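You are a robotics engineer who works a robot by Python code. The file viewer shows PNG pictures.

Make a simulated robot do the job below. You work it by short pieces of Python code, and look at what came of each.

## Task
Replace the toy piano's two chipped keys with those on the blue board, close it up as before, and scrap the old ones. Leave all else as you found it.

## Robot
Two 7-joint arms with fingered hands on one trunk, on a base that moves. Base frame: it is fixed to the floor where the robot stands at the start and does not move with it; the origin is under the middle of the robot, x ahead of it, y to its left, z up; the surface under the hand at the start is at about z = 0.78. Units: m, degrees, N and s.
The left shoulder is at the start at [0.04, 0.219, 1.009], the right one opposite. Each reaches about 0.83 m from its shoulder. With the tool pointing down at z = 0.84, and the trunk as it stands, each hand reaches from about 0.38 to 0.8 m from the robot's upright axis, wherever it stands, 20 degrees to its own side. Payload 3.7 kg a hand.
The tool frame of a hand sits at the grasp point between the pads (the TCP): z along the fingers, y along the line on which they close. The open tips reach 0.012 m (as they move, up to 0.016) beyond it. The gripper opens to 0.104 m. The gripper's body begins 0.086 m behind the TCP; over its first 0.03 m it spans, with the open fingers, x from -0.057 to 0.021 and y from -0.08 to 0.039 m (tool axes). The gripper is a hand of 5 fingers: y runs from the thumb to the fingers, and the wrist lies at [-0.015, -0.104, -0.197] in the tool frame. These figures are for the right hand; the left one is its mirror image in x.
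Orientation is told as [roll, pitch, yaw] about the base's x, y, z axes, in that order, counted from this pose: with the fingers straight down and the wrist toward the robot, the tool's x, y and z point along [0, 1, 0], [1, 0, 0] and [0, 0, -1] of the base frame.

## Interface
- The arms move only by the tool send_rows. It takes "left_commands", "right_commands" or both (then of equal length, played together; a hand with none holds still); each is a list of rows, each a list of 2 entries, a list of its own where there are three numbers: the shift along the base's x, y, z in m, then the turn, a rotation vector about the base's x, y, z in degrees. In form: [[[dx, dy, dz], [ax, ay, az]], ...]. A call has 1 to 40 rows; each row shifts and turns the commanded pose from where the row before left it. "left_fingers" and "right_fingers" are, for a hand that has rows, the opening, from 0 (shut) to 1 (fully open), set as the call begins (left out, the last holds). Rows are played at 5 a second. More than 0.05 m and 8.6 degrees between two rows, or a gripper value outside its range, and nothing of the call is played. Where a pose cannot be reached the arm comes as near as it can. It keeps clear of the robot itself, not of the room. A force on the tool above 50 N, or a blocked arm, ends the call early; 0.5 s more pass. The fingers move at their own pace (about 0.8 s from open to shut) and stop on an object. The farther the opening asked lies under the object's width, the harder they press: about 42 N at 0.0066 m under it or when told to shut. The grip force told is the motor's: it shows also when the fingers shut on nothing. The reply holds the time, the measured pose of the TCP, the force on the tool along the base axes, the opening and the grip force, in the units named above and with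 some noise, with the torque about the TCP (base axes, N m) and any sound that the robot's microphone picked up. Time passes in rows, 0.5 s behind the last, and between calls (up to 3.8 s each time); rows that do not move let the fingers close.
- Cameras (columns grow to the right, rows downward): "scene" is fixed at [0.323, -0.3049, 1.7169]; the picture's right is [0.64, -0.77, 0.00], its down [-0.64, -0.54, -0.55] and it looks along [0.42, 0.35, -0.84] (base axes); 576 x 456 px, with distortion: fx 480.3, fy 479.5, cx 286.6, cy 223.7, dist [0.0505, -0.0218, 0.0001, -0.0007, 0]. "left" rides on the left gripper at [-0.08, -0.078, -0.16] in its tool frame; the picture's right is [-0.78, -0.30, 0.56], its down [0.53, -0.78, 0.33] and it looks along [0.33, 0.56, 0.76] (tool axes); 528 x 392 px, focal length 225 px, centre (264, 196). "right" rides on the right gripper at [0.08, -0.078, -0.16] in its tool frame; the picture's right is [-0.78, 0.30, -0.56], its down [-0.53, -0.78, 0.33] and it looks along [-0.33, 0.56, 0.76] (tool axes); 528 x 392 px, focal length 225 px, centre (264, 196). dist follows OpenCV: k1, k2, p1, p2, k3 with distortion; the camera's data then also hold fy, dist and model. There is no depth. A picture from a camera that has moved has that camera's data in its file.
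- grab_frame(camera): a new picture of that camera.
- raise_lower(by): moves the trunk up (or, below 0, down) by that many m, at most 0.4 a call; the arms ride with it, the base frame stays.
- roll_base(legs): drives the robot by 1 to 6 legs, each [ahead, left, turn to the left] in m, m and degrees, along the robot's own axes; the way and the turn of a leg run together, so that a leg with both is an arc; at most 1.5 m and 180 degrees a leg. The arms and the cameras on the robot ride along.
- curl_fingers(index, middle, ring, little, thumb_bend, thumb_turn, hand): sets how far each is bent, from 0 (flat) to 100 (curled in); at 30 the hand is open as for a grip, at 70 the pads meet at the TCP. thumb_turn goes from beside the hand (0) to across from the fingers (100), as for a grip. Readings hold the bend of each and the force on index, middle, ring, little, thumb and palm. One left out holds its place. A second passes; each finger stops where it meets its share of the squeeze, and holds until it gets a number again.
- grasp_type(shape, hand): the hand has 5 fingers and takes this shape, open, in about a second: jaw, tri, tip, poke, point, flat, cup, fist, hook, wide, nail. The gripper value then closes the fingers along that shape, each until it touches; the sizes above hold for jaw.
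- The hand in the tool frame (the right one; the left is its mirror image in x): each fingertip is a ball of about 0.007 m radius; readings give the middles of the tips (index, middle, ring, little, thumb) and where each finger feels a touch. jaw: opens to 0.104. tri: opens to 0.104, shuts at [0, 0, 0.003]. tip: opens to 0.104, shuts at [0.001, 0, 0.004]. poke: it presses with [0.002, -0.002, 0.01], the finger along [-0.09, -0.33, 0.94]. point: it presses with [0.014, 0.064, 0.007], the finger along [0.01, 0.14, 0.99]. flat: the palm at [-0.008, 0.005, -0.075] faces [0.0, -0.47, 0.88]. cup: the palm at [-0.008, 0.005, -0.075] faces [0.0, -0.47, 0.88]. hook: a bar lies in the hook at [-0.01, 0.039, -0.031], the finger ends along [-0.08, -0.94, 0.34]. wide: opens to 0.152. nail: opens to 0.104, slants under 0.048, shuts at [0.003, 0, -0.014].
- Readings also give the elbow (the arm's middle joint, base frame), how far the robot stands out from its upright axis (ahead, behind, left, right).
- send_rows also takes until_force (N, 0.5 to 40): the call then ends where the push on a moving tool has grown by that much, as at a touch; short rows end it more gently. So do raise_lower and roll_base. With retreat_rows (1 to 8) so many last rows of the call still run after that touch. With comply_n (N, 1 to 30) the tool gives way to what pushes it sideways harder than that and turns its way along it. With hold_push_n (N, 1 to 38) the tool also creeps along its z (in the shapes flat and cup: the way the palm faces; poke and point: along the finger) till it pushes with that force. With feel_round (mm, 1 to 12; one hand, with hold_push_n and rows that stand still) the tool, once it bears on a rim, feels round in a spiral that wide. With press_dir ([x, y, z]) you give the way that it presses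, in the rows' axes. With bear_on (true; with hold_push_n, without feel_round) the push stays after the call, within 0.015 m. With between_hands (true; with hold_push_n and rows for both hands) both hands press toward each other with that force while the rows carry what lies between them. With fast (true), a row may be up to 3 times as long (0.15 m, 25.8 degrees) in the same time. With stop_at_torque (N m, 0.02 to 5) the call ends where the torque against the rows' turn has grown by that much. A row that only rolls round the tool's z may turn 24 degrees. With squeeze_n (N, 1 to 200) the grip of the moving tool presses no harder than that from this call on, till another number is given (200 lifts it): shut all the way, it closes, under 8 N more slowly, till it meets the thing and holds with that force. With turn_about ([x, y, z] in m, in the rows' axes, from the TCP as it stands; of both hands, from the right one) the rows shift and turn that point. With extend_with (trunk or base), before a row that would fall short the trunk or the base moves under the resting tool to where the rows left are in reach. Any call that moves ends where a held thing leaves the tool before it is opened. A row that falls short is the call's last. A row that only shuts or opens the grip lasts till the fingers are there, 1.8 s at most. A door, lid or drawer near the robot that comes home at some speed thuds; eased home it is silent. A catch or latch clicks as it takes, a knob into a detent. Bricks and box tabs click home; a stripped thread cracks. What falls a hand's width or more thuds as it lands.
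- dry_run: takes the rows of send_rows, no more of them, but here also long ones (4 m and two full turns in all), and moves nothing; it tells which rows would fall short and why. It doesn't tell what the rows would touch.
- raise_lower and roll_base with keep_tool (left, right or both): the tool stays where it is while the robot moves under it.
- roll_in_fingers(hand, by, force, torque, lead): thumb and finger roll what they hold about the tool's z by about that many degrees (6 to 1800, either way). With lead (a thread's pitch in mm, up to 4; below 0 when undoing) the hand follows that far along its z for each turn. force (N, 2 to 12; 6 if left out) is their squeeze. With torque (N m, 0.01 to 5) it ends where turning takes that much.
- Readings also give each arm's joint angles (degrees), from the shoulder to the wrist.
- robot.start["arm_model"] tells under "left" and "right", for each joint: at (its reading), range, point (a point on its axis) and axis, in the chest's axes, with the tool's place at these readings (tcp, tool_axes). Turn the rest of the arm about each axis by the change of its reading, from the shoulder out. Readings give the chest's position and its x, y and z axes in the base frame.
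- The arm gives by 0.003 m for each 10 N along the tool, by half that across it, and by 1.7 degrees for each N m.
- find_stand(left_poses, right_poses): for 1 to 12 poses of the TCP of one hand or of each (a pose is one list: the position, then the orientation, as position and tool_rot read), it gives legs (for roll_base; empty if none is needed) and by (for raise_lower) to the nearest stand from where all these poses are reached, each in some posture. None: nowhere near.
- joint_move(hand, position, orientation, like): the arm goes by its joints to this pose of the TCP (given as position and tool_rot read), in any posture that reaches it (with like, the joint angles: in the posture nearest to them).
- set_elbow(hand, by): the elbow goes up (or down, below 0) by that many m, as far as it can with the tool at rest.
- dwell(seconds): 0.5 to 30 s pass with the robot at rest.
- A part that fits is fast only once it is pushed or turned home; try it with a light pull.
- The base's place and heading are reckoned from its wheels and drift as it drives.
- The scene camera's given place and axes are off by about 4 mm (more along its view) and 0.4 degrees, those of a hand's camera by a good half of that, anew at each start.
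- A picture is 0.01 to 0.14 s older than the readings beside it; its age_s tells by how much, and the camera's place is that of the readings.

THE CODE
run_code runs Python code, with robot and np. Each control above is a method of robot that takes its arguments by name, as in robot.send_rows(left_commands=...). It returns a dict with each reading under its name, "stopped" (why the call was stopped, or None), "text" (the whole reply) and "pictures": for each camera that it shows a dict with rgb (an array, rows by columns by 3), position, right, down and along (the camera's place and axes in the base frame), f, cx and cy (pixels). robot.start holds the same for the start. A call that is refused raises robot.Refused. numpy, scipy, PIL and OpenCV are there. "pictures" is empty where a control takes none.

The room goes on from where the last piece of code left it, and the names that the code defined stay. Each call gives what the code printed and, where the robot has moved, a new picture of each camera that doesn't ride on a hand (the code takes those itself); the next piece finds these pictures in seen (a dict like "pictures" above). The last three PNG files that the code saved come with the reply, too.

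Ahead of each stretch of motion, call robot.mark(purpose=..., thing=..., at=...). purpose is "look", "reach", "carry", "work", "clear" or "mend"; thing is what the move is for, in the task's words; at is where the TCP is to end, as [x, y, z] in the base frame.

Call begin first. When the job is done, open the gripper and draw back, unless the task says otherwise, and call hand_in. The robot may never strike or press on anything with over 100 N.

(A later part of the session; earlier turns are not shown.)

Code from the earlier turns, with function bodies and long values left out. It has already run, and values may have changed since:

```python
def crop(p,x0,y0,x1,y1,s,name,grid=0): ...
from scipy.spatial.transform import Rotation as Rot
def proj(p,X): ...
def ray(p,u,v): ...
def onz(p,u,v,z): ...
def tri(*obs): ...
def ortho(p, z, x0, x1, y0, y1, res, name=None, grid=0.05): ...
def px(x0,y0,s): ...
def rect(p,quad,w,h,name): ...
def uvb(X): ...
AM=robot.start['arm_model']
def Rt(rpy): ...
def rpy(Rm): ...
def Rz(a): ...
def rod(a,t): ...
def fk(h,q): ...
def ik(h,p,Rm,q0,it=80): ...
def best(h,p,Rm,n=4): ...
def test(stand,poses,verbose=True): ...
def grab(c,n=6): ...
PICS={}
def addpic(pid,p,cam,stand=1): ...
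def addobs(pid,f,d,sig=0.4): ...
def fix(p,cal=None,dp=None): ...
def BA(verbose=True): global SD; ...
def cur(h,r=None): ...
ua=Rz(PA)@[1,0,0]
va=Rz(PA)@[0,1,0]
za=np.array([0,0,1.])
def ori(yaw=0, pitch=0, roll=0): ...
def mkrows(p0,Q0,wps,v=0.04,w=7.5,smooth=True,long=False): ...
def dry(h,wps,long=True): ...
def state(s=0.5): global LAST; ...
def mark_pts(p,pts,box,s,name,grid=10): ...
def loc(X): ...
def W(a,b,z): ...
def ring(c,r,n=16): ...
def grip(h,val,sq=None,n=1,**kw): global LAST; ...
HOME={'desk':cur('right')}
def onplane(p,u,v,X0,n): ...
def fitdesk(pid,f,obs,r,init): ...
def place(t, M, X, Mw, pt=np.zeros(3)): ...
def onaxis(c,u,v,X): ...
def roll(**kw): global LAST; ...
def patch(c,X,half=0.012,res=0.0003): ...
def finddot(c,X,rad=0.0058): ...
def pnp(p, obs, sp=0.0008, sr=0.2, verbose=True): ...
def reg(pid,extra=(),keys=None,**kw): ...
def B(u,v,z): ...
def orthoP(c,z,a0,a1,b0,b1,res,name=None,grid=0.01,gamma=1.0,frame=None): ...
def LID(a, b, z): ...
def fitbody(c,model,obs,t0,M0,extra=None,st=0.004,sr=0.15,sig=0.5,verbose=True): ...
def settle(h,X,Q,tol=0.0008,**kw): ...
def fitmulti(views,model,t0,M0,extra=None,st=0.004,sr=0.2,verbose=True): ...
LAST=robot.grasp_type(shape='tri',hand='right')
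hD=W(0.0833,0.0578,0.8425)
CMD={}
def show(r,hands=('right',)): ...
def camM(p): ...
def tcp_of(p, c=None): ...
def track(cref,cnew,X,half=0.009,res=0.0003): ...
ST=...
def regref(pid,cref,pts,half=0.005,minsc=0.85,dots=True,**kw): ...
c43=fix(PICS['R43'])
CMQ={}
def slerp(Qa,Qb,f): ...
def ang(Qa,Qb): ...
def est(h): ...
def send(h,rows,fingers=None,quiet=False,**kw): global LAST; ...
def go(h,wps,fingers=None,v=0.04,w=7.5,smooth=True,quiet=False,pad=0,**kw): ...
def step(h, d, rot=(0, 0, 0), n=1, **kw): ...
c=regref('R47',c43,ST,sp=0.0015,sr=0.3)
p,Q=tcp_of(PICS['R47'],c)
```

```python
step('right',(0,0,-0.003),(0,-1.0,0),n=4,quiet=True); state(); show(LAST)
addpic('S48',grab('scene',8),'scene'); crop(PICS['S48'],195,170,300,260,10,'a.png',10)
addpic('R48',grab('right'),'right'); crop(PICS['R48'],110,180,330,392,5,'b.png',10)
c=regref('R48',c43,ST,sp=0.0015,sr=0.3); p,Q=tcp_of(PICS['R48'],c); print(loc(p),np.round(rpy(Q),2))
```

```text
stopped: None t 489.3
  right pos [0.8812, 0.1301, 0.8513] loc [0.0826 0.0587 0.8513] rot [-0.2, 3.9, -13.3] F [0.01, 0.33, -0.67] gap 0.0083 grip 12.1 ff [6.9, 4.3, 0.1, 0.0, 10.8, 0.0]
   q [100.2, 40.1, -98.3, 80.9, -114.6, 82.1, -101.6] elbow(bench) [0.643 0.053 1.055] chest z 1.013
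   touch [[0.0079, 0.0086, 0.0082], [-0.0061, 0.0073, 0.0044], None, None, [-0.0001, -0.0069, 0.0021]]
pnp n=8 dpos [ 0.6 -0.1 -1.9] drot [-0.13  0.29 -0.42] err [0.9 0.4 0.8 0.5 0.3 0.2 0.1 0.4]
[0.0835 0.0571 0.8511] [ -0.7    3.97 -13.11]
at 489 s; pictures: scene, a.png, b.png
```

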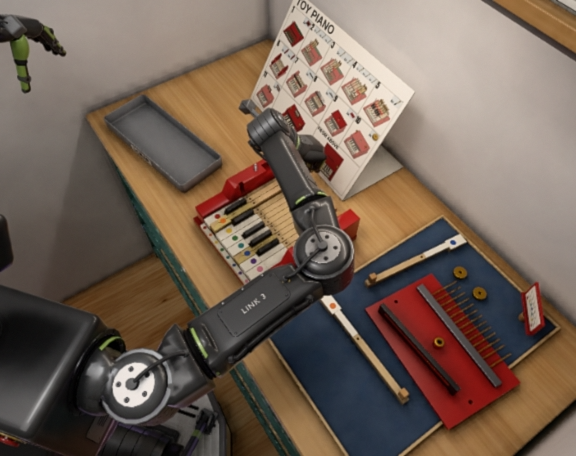

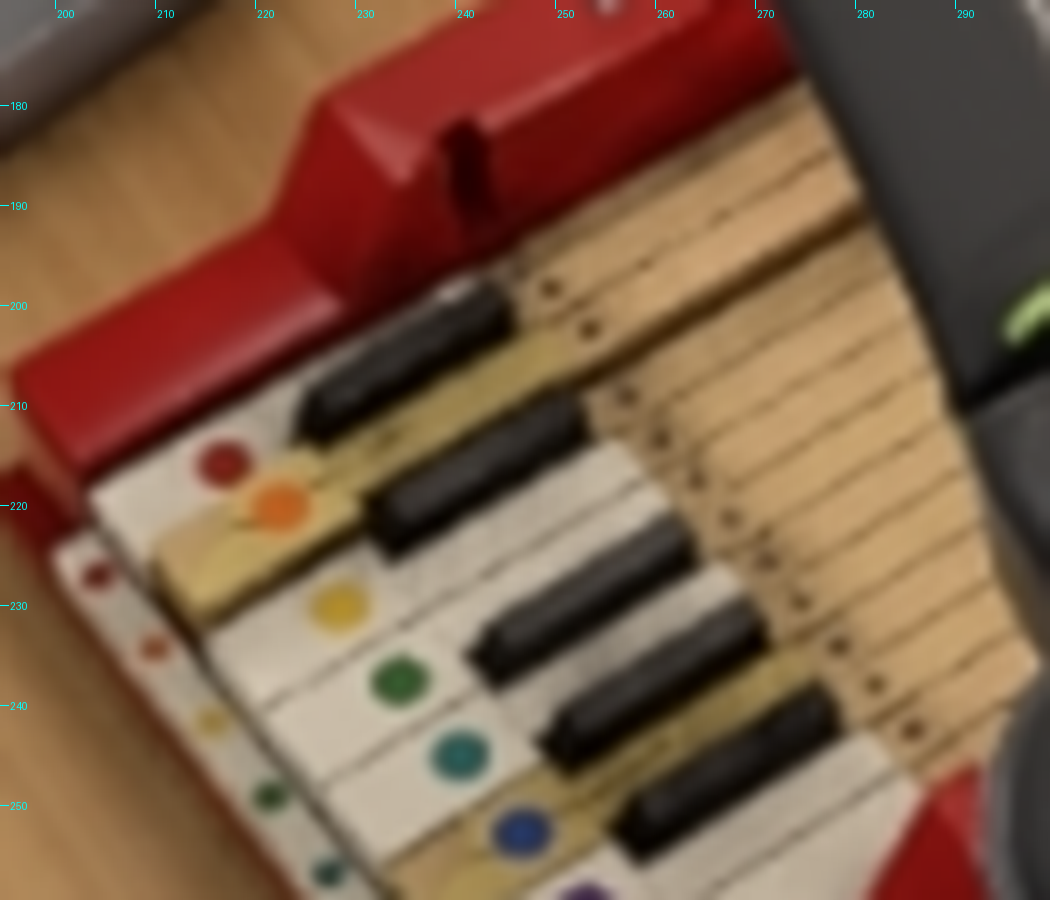

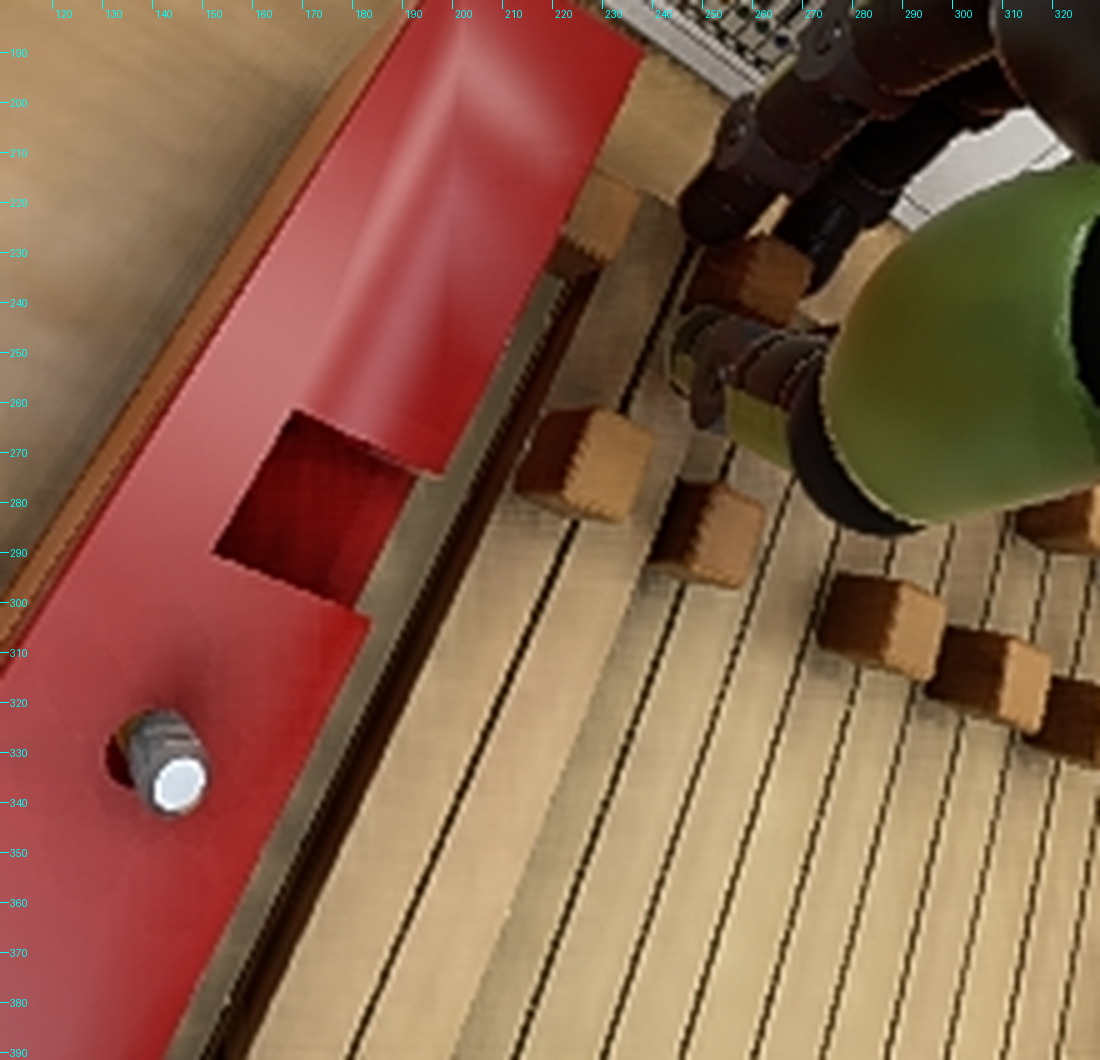

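```python
step('right',(0.0003,0,-0.011),(0.3,0.5,0),n=6,until_force=2.5)
grip('right',0.22)
addpic('S49',grab('scene',8),'scene'); crop(PICS['S49'],195,170,300,260,10,'a.png',10)
addpic('R49',grab('right'),'right'); crop(PICS['R49'],110,180,330,392,5,'b.png',10)
c=regref('R49',c43,ST,sp=0.0015,sr=0.3); p,Q=tcp_of(PICS['R49'],c); print(loc(p),np.round(rpy(Q),2))
```

```text
stopped: None t 490.9
  right pos [0.8835, 0.1283, 0.8408] loc [0.0853 0.0575 0.8408] rot [0.1, 4.1, -13.1] F [-1.0, 0.7, -0.8] gap 0.0083 grip 12.2 ff [6.6, 4.4, 0.1, 0.1, 10.9, 0.1]
   q [99.1, 40.3, -98.5, 80.9, -114.9, 81.0, -101.3] elbow(bench) [0.646 0.051 1.052] chest z 1.013
   touch [[0.0075, 0.0082, 0.0072], [-0.0061, 0.0074, 0.0039], None, None, [-0.0001, -0.0067, 0.002]]
stopped: None t 492.2
  right pos [0.8836, 0.1281, 0.8411] loc [0.0854 0.0573 0.8411] rot [0.1, 4.2, -13.1] F [-0.03, 0.1, -0.29] gap 0.0218 grip 0.2 ff [0.0, 0.1, 0.0, 0.1, 0.0, 0.1]
   q [99.1, 40.3, -98.4, 80.8, -114.8, 81.0, -101.3] elbow(bench) [0.646 0.051 1.052] chest z 1.013
   tips [[0.0089, 0.0169, 0.0038], [-0.0087, 0.0192, 0.0037], [-0.0252, -0.0064, -0.0559], [-0.0367, -0.0082, -0.0634], [-0.0001, -0.0199, 0.003]]
pnp n=9 dpos [-0.  -0.3 -1.4] drot [ 0.14  0.1  -0.09] err [0.4 0.3 0.2 0.1 0.1 0.2 0.1 0.2 0.4]
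[0.0842 0.0569 0.8422] [ -0.03   4.26 -13.14]
at 492 s; pictures: scene, a.png, b.png
```

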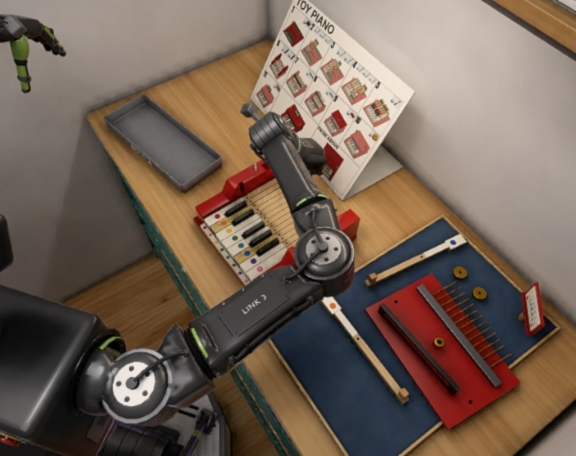

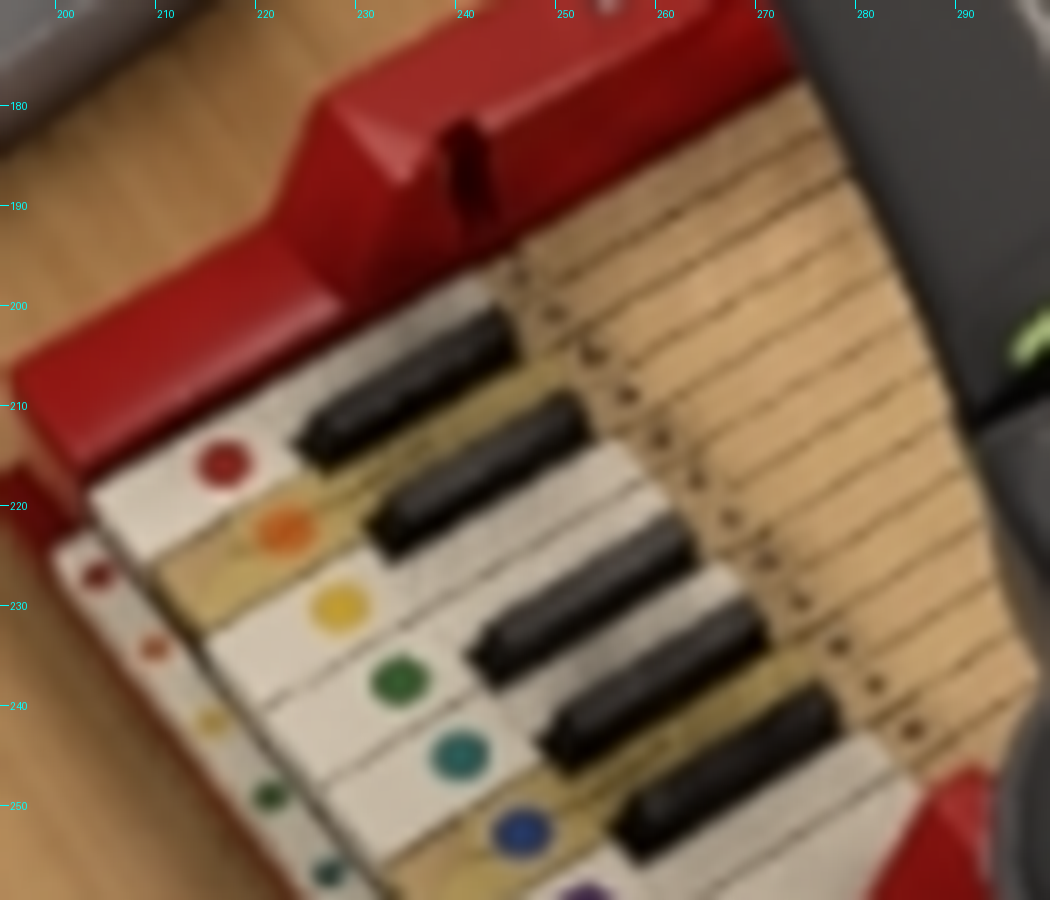

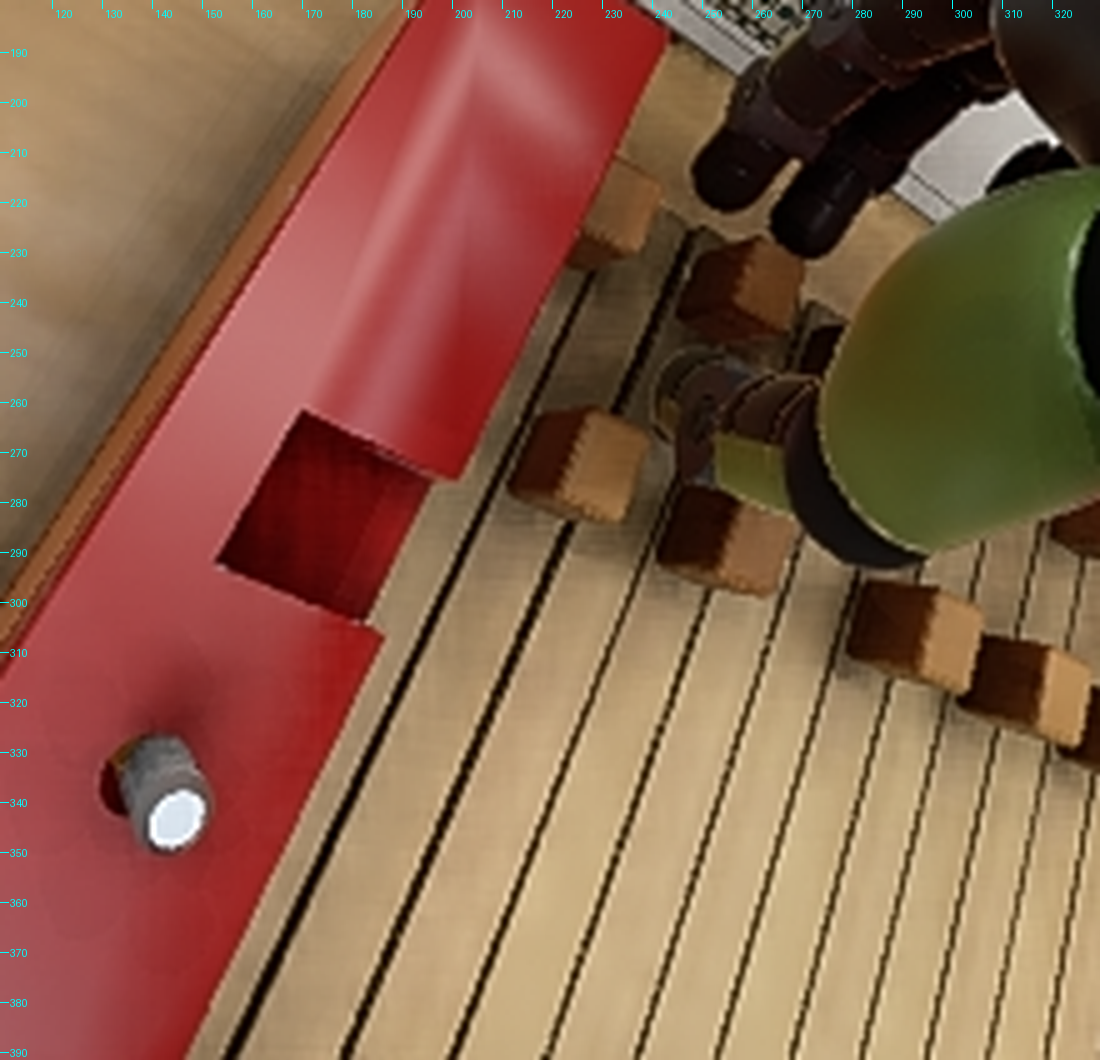

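```python
robot.mark(purpose='reach',thing='chipped orange key, by its hammer',at=list(map(float,hD)))
step('right',(-0.0012,0.0003,0.0042),(0,0.7,0.2),n=2,quiet=True)
grip('right',0,12,n=2)
addpic('R50',grab('right'),'right'); crop(PICS['R50'],190,180,320,310,7,'a.png',10)
c=regref('R50',c43,ST,sp=0.0015,sr=0.3); p,Q=tcp_of(PICS['R50'],c); print(loc(p),np.round(rpy(Q),2))
HOME['oldD']=(p,Q)
tc=LAST['right_touch']
if max(t[2] for t in tc if t)<0.0065:
    robot.mark(purpose='carry',thing='chipped orange key, out of the piano',at=list(map(float,B(0.54,0.43,0.80))))
    step('right',(0,0,0.028),n=8,until_force=3)
    addpic('R51',grab('right'),'right'); crop(PICS['R51'],110,180,330,392,5,'b.png',10)
    addpic('S51',grab('scene',8),'scene'); crop(PICS['S51'],195,170,300,260,10,'c.png',10)
```

```text
stopped: None t 494.4
  right pos [0.8813, 0.1311, 0.8438] loc [0.0825 0.0597 0.8438] rot [0.1, 5.2, -12.7] F [-0.15, 0.17, 0.07] gap 0.0094 grip 11.8 ff [3.4, 8.2, 0.1, 0.0, 10.3, 0.0]
   q [99.4, 40.2, -98.0, 80.1, -113.5, 81.3, -102.8] elbow(bench) [0.645 0.053 1.051] chest z 1.013
   touch [[0.0049, 0.0055, 0.0029], [-0.0079, 0.0076, 0.0038], None, None, [-0.0005, -0.0057, 0.0026]]
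   tips [[0.0096, 0.0059, 0.0023], [-0.0089, 0.0123, 0.0041], [-0.0252, -0.007, -0.0617], [-0.0359, -0.0069, -0.0675], [-0.0009, -0.0109, 0.0018]]
pnp n=9 dpos [ 1.3  0.8 -1.5] drot [-0.19  0.33 -0.33] err [1.1 0.6 0.8 0.2 0.5 0.2 0.1 0.5 0.6]
[0.0828 0.0572 0.8447] [ -0.4    5.42 -12.63]
stopped: stopped in row 5 (right hand): the force on the tool changed by as much as was asked; the commanded pose now lies on the row's line, as far along as the tool got t 495.9
  right pos [0.881, 0.13, 0.8528] loc [0.0824 0.0586 0.8528] rot [0.1, 5.1, -12.8] F [-1.1, 0.1, -0.4] gap 0.0082 grip 11.6 ff [3.6, 8.0, 0.0, 0.1, 10.2, 0.1]
   q [100.1, 40.1, -97.6, 80.0, -113.1, 82.2, -103.2] elbow(bench) [0.647 0.052 1.056] chest z 1.013
   touch [[0.0032, 0.0049, 0.0027], [-0.0084, 0.0066, 0.0042], None, None, [-0.0005, -0.0065, 0.0023]]
at 496 s; pictures: scene, a.png, b.png, c.png
```

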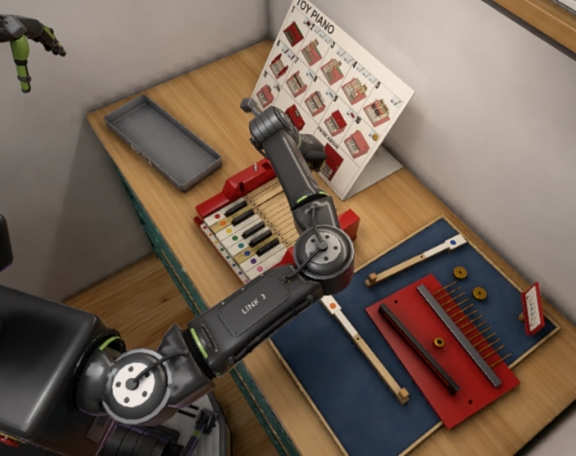

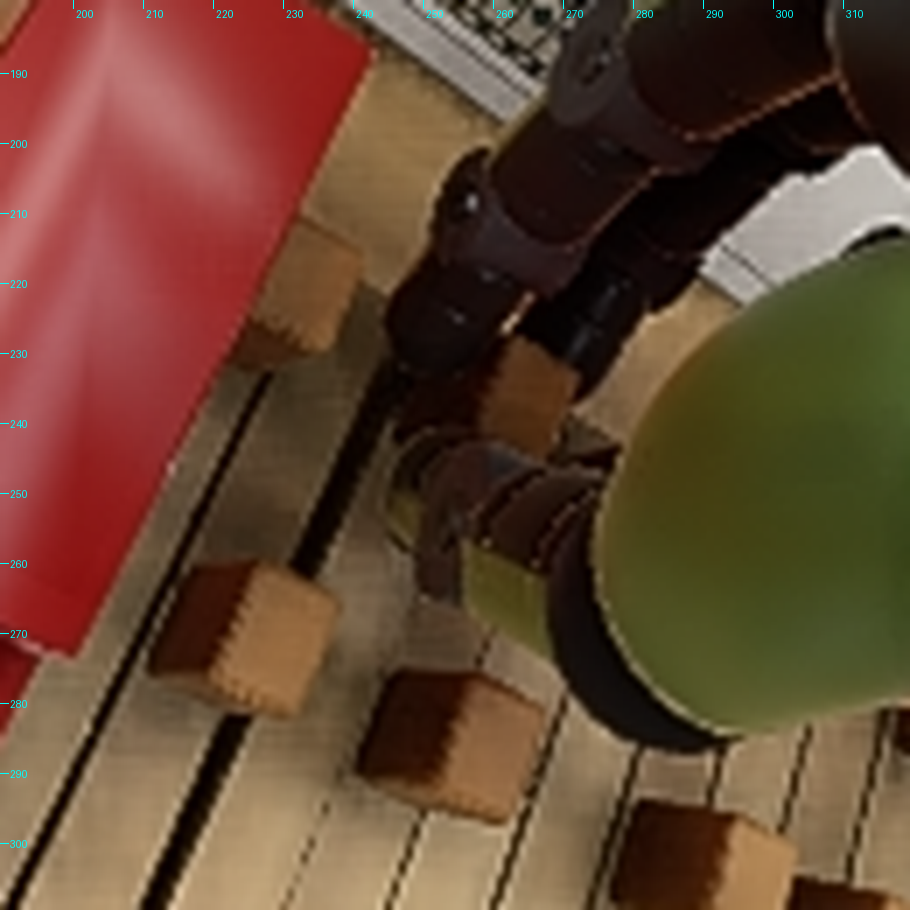

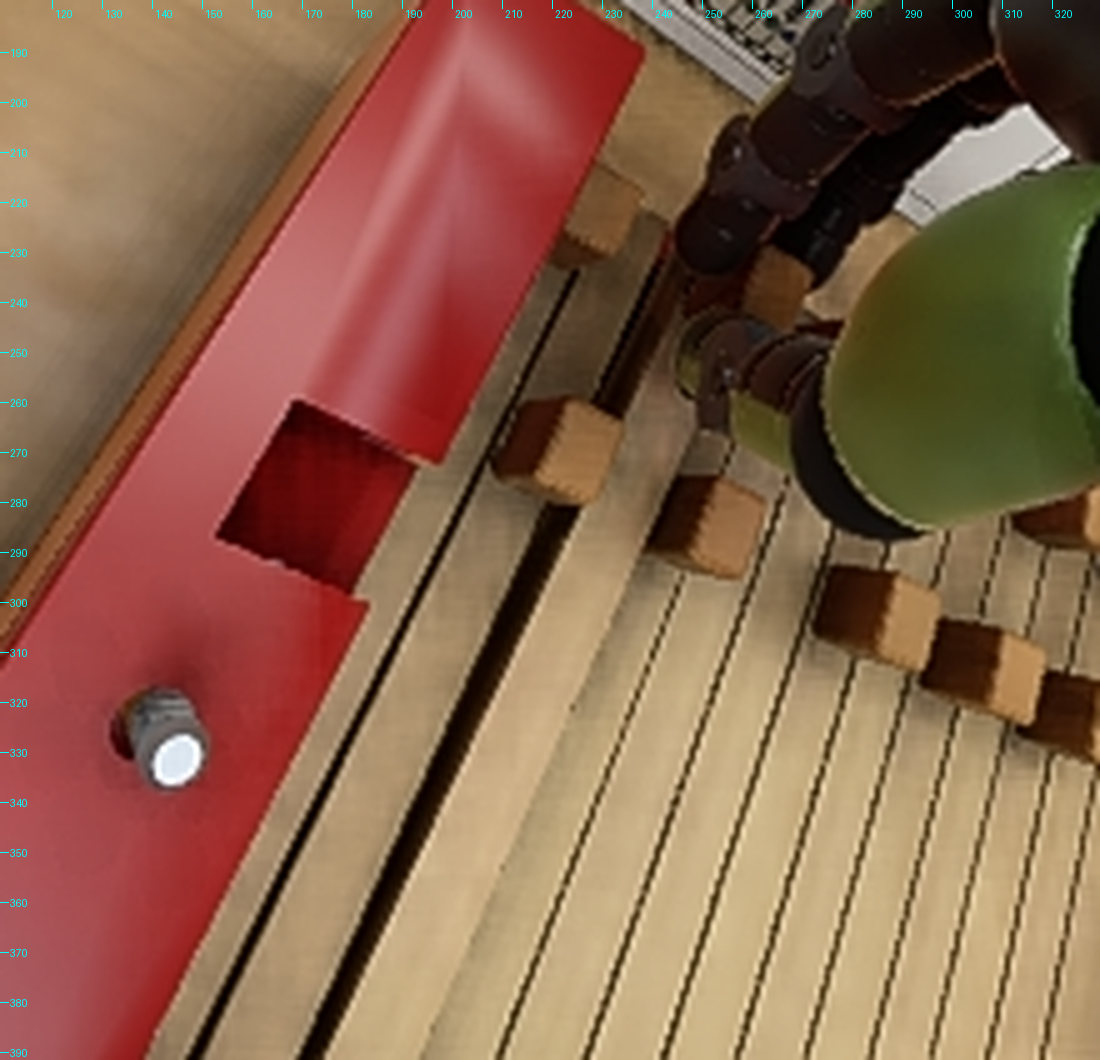

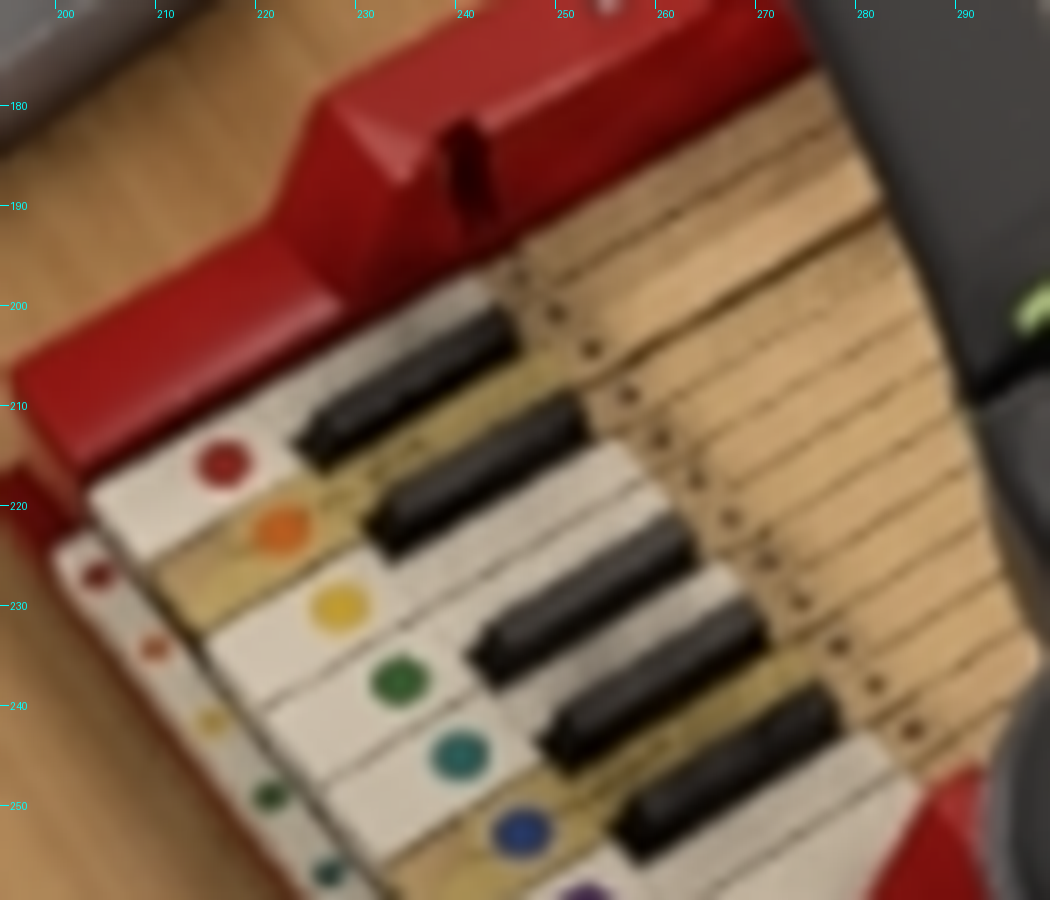

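```python
step('right',(-0.0012,-0.0005,0.003),(0,2.0,0),n=4,quiet=True); state(); show(LAST)
addpic('R52',grab('right'),'right'); crop(PICS['R52'],110,180,330,392,5,'b.png',10)
addpic('S52',grab('scene',8),'scene'); crop(PICS['S52'],195,170,300,260,10,'c.png',10)
```

```text
stopped: None t 497.5
  right pos [0.8808, 0.1289, 0.8571] loc [0.0825 0.0574 0.8571] rot [0.2, 6.8, -12.7] F [-1.93, 1.52, -1.7] gap 0.0092 grip 12.0 ff [4.1, 8.6, 0.1, 0.0, 10.7, 0.1]
   q [100.4, 39.9, -96.9, 78.6, -111.2, 82.7, -104.8] elbow(bench) [0.644 0.052 1.059] chest z 1.013
   touch [[0.0032, 0.0061, 0.0034], [-0.0094, 0.0066, 0.0039], None, None, [-0.0004, -0.0073, 0.0006]]
at 498 s; pictures: scene, b.png, c.png
```

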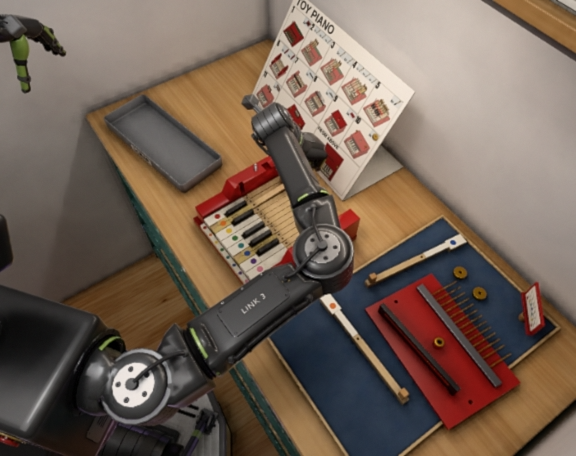

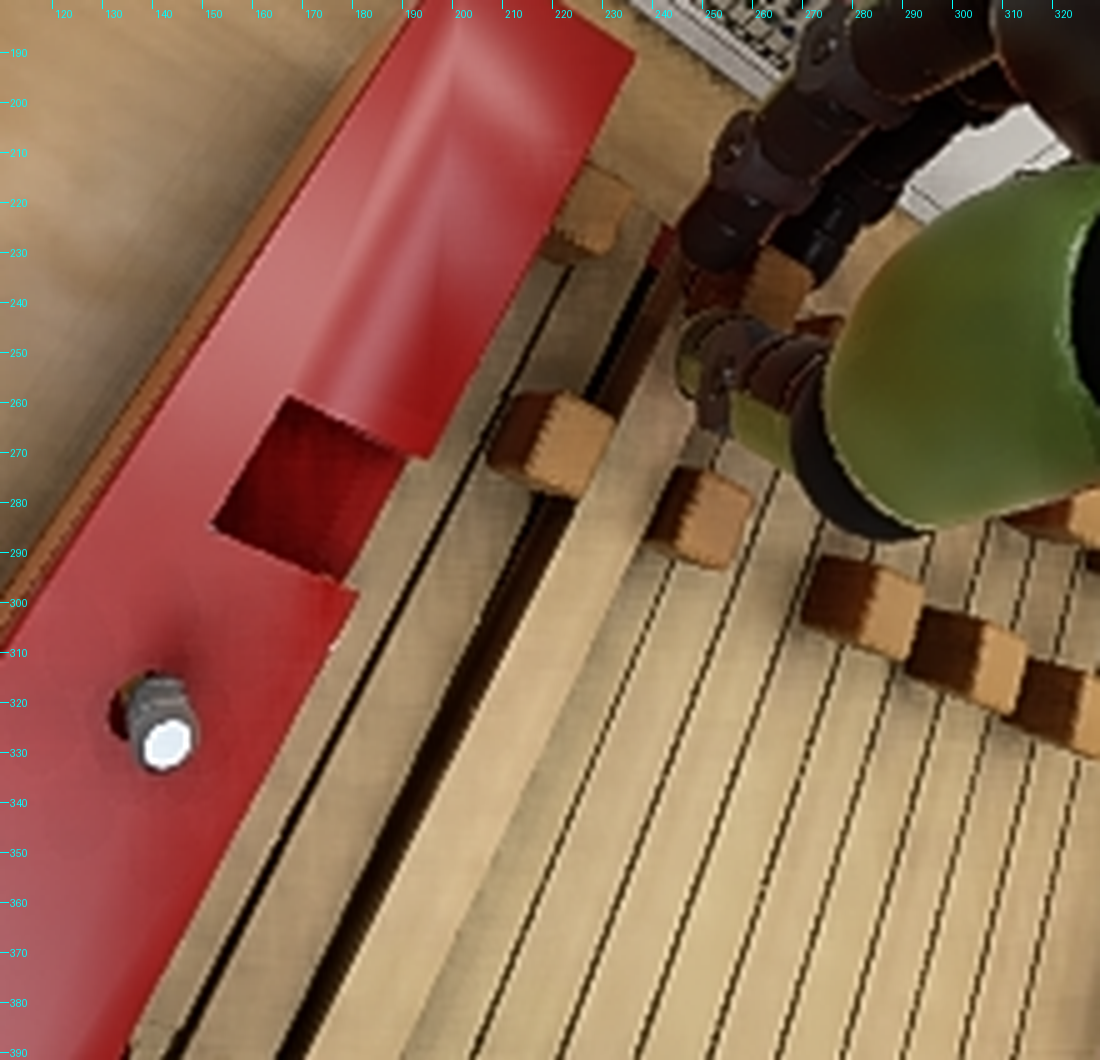

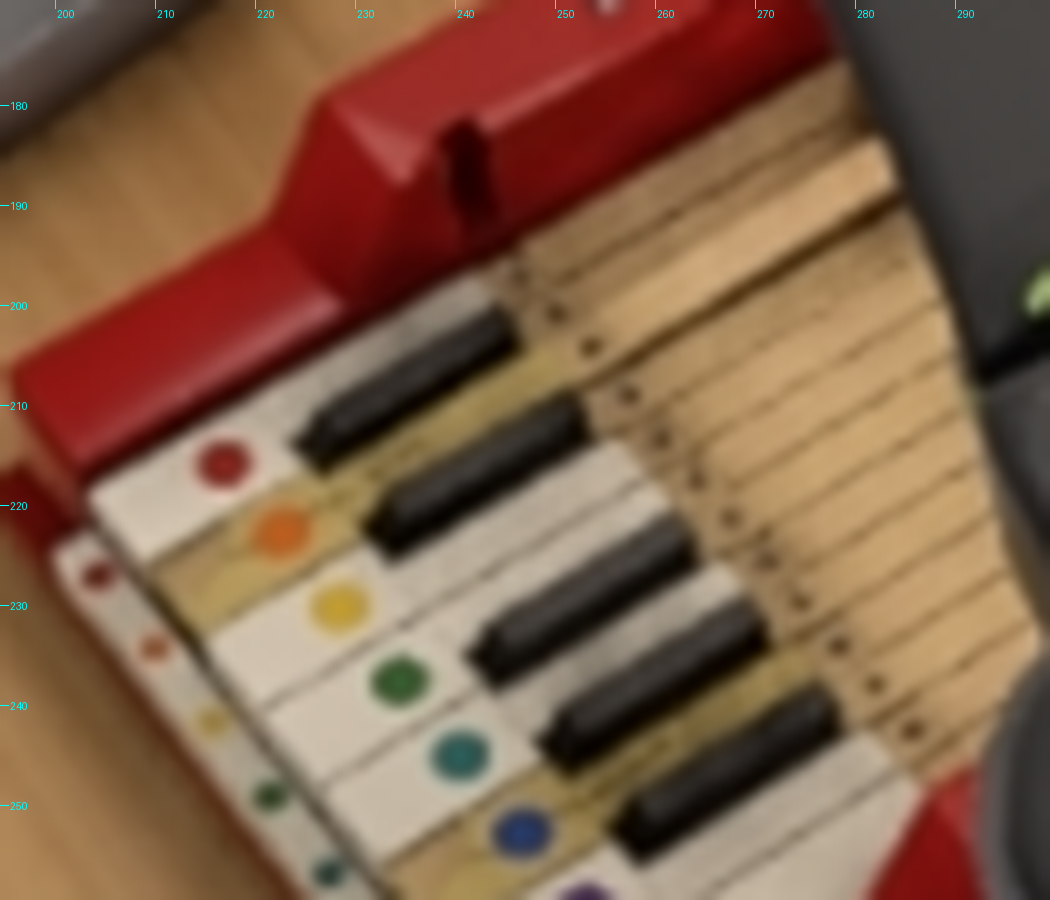

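```python
def Floc(r=None,h='right'):
    r=r or LAST; F=np.array(r.get(h+'_mean force',r[h+'_contact_force'])); return np.round([F@ua,F@va,F[2]],2)
step('right',(-0.003,0.0007,0.0),(0,0,0),n=3,quiet=True,); state(); show(LAST); print(Floc())
addpic('R53',grab('right'),'right'); crop(PICS['R53'],110,180,330,392,5,'b.png',10)
addpic('S53',grab('scene',8),'scene'); crop(PICS['S53'],195,170,300,260,10,'c.png',10)
```

```text
stopped: None t 499.3
  right pos [0.8782, 0.1297, 0.8572] loc [0.0798 0.0577 0.8572] rot [0.1, 6.9, -12.7] F [0.52, -0.11, -0.46] gap 0.0088 grip 11.7 ff [3.5, 10.1, 0.1, 0.0, 9.8, 0.1]
   q [100.4, 39.9, -96.9, 79.2, -111.3, 82.9, -104.3] elbow(bench) [0.644 0.052 1.059] chest z 1.013
   touch [[0.0031, 0.006, 0.0027], [-0.0095, 0.0084, 0.0042], None, None, [-0.0016, -0.0066, 0.0011]]
[ 0.53  0.01 -0.46]
at 499 s; pictures: scene, b.png, c.png
```

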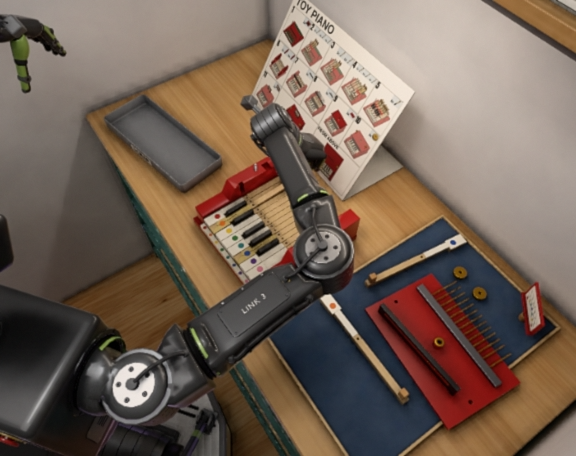

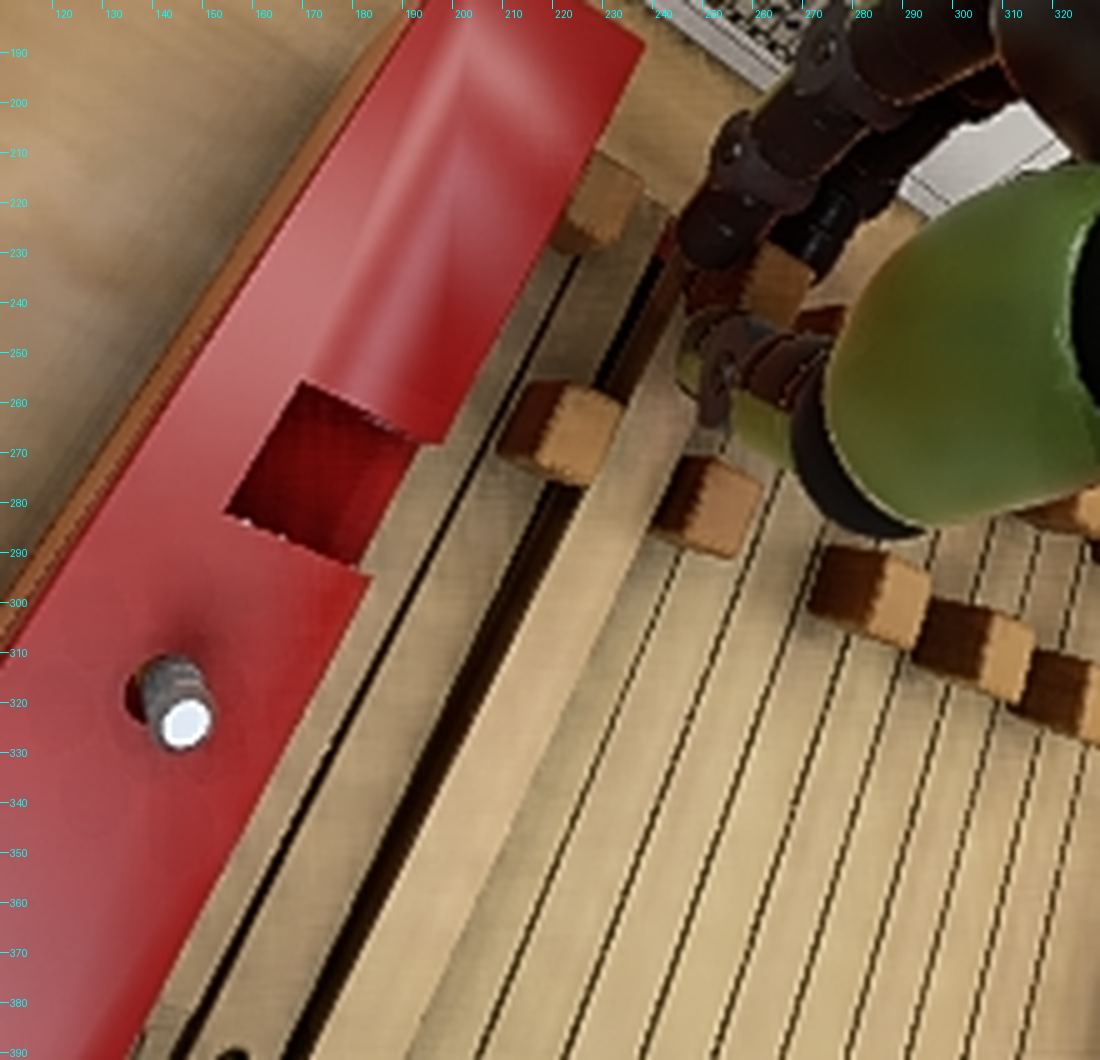

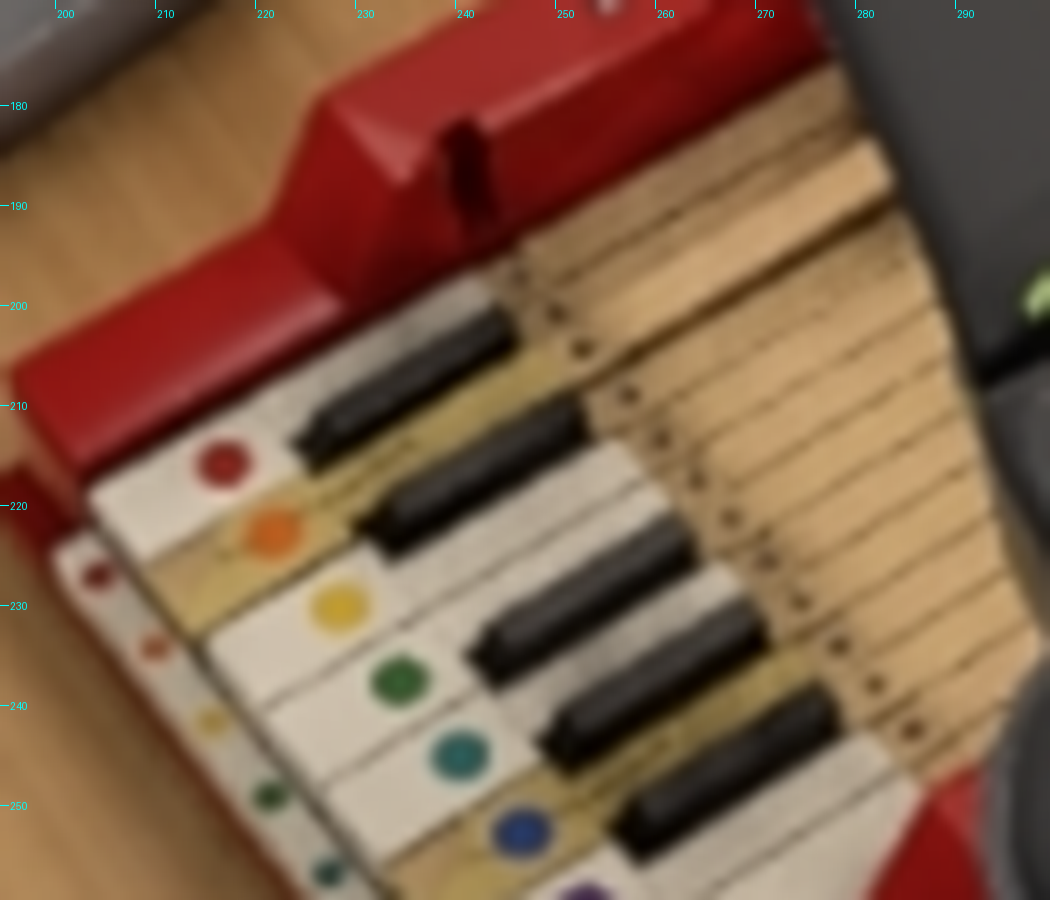

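```python
import inspect
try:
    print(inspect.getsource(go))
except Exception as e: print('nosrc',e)
ps=grab('scene',8); pr=grab('right',6); pl=grab('left',6)
print(type(ps), ps.keys())
crop(ps,170,140,330,280,6,'s.png')
crop(pr,0,0,528,392,2,'r.png')
crop(pl,0,0,528,392,2,'l.png')
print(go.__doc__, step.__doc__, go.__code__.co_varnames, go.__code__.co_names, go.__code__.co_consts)
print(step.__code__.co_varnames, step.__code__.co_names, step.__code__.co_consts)
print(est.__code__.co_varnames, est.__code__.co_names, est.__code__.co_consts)
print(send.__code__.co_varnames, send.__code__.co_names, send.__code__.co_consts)
```

```text
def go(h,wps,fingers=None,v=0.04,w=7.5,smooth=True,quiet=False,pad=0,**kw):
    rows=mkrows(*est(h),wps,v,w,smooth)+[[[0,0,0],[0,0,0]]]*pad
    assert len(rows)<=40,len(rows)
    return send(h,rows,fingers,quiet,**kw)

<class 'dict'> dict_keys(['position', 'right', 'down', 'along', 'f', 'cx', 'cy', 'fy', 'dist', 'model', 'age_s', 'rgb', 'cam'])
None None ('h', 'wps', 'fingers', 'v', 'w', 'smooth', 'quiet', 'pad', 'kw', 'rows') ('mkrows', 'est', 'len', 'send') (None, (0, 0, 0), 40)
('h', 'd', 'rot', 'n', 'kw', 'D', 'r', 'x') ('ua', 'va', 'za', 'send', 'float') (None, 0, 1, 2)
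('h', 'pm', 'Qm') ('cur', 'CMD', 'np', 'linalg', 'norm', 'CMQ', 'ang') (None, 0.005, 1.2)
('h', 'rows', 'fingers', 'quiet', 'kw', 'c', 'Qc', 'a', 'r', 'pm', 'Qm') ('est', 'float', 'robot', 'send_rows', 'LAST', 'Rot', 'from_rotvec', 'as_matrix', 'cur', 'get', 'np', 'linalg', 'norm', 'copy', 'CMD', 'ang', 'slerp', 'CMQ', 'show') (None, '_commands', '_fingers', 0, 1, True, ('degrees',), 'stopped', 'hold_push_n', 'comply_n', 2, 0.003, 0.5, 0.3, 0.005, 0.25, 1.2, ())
at 499 s; pictures: s.png, r.png, l.png
```

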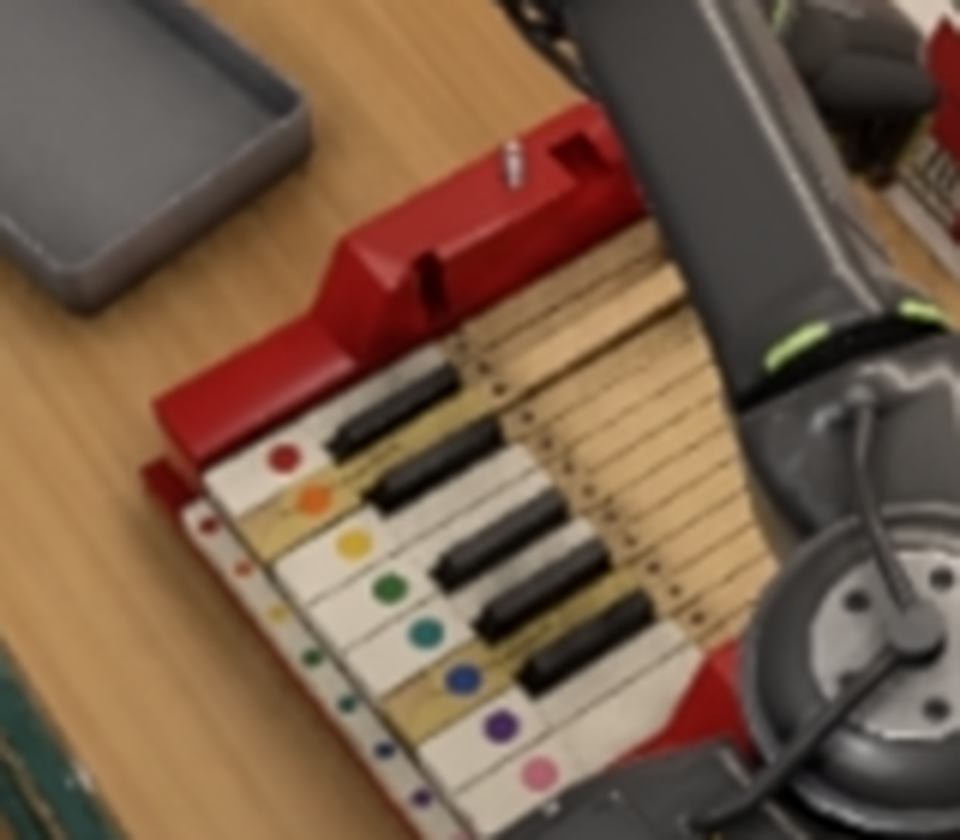

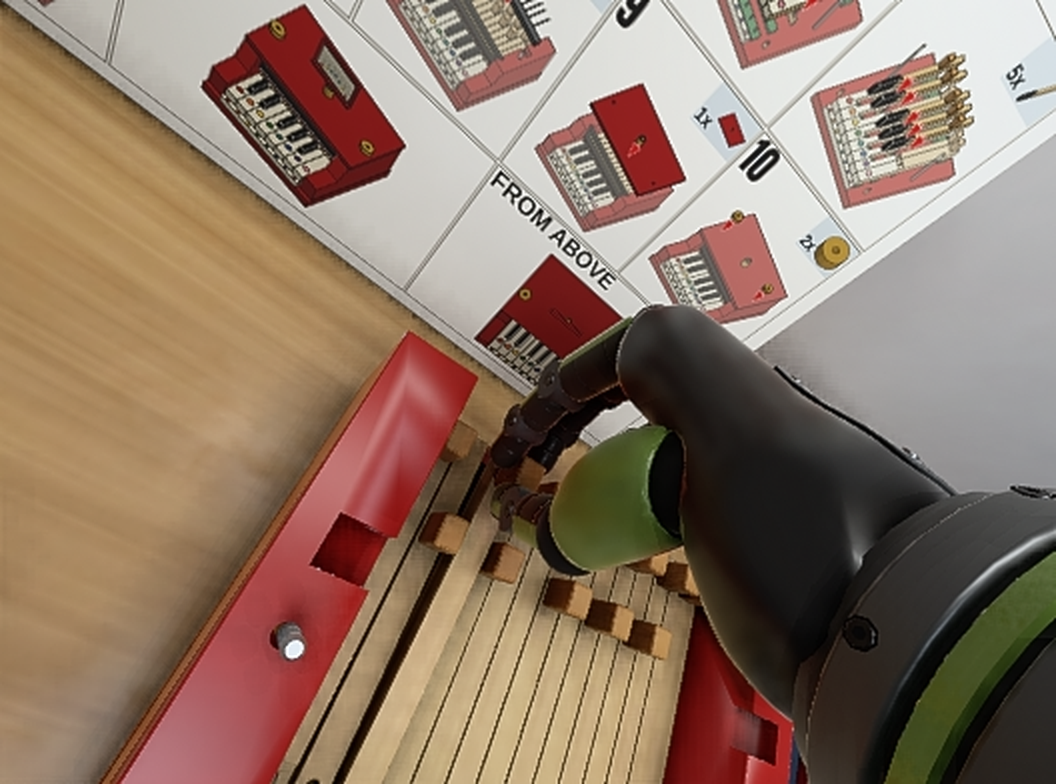

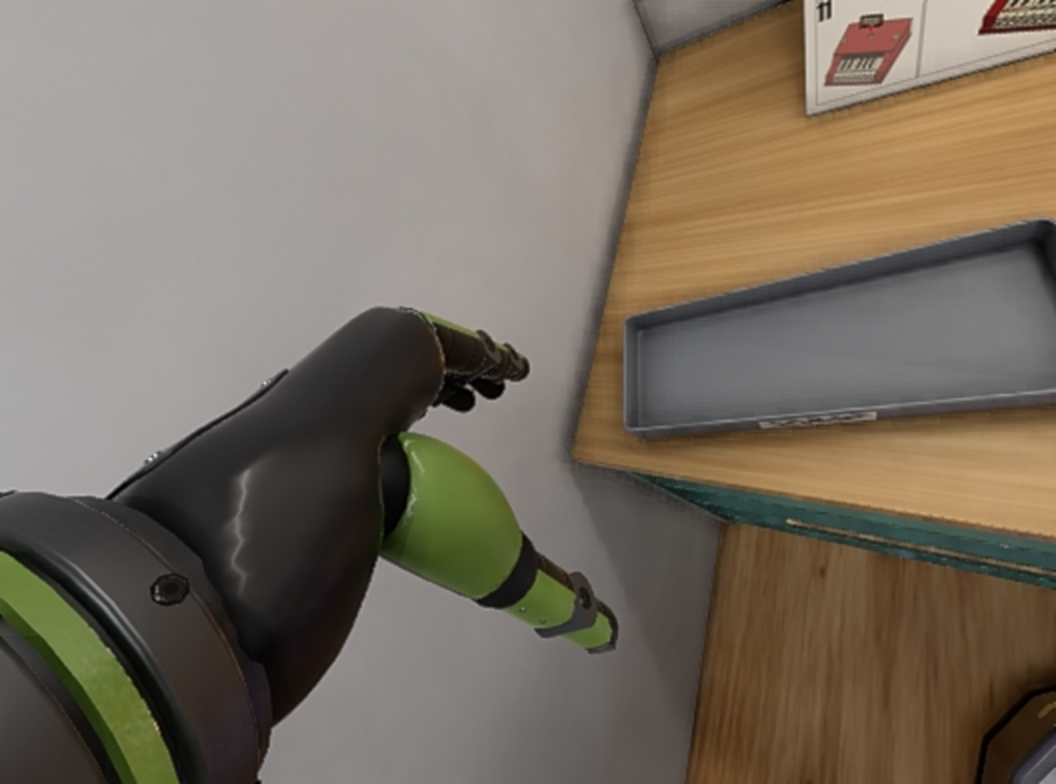

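```python
print(AM['right']['range'])
robot.mark(purpose='carry',thing='chipped orange key',at=list(W(0.0815,0.0577,0.875)))
ta=-0.1245*ua+0.001*va-0.033*za
step('right',(0,0,0.008),(0,2.5,0),n=4,turn_about=[float(x) for x in ta],until_force=4)
print(Floc())
ps=grab('scene',8); pr=grab('right',6)
crop(ps,195,170,300,260,10,'s.png')
crop(pr,150,150,400,392,4,'r.png')
```

```text
[[-66.0, 170.0], [-23.0, 147.0], [-147.0, 147.0], [2.0, 144.0], [-164.0, 164.0], [-115.0, 115.0], [-172.0, 172.0]]
stopped: None t 500.6
  right pos [0.8796, 0.1318, 0.858] loc [0.0807 0.06   0.858 ] rot [0.2, 9.6, -12.6] F [0.0, -0.4, -0.5] gap 0.0089 grip 12.1 ff [3.7, 10.8, 0.0, 0.1, 10.2, 0.0]
   q [100.3, 39.1, -96.1, 76.0, -108.6, 83.5, -107.2] elbow(bench) [0.644 0.058 1.057] chest z 1.013
   touch [[0.0028, 0.0069, 0.0022], [-0.0088, 0.0084, 0.0033], None, None, [-0.0008, -0.0074, 0.0009]]
[ 0.09 -0.39 -0.5 ]
at 501 s; pictures: scene, s.png, r.png
```

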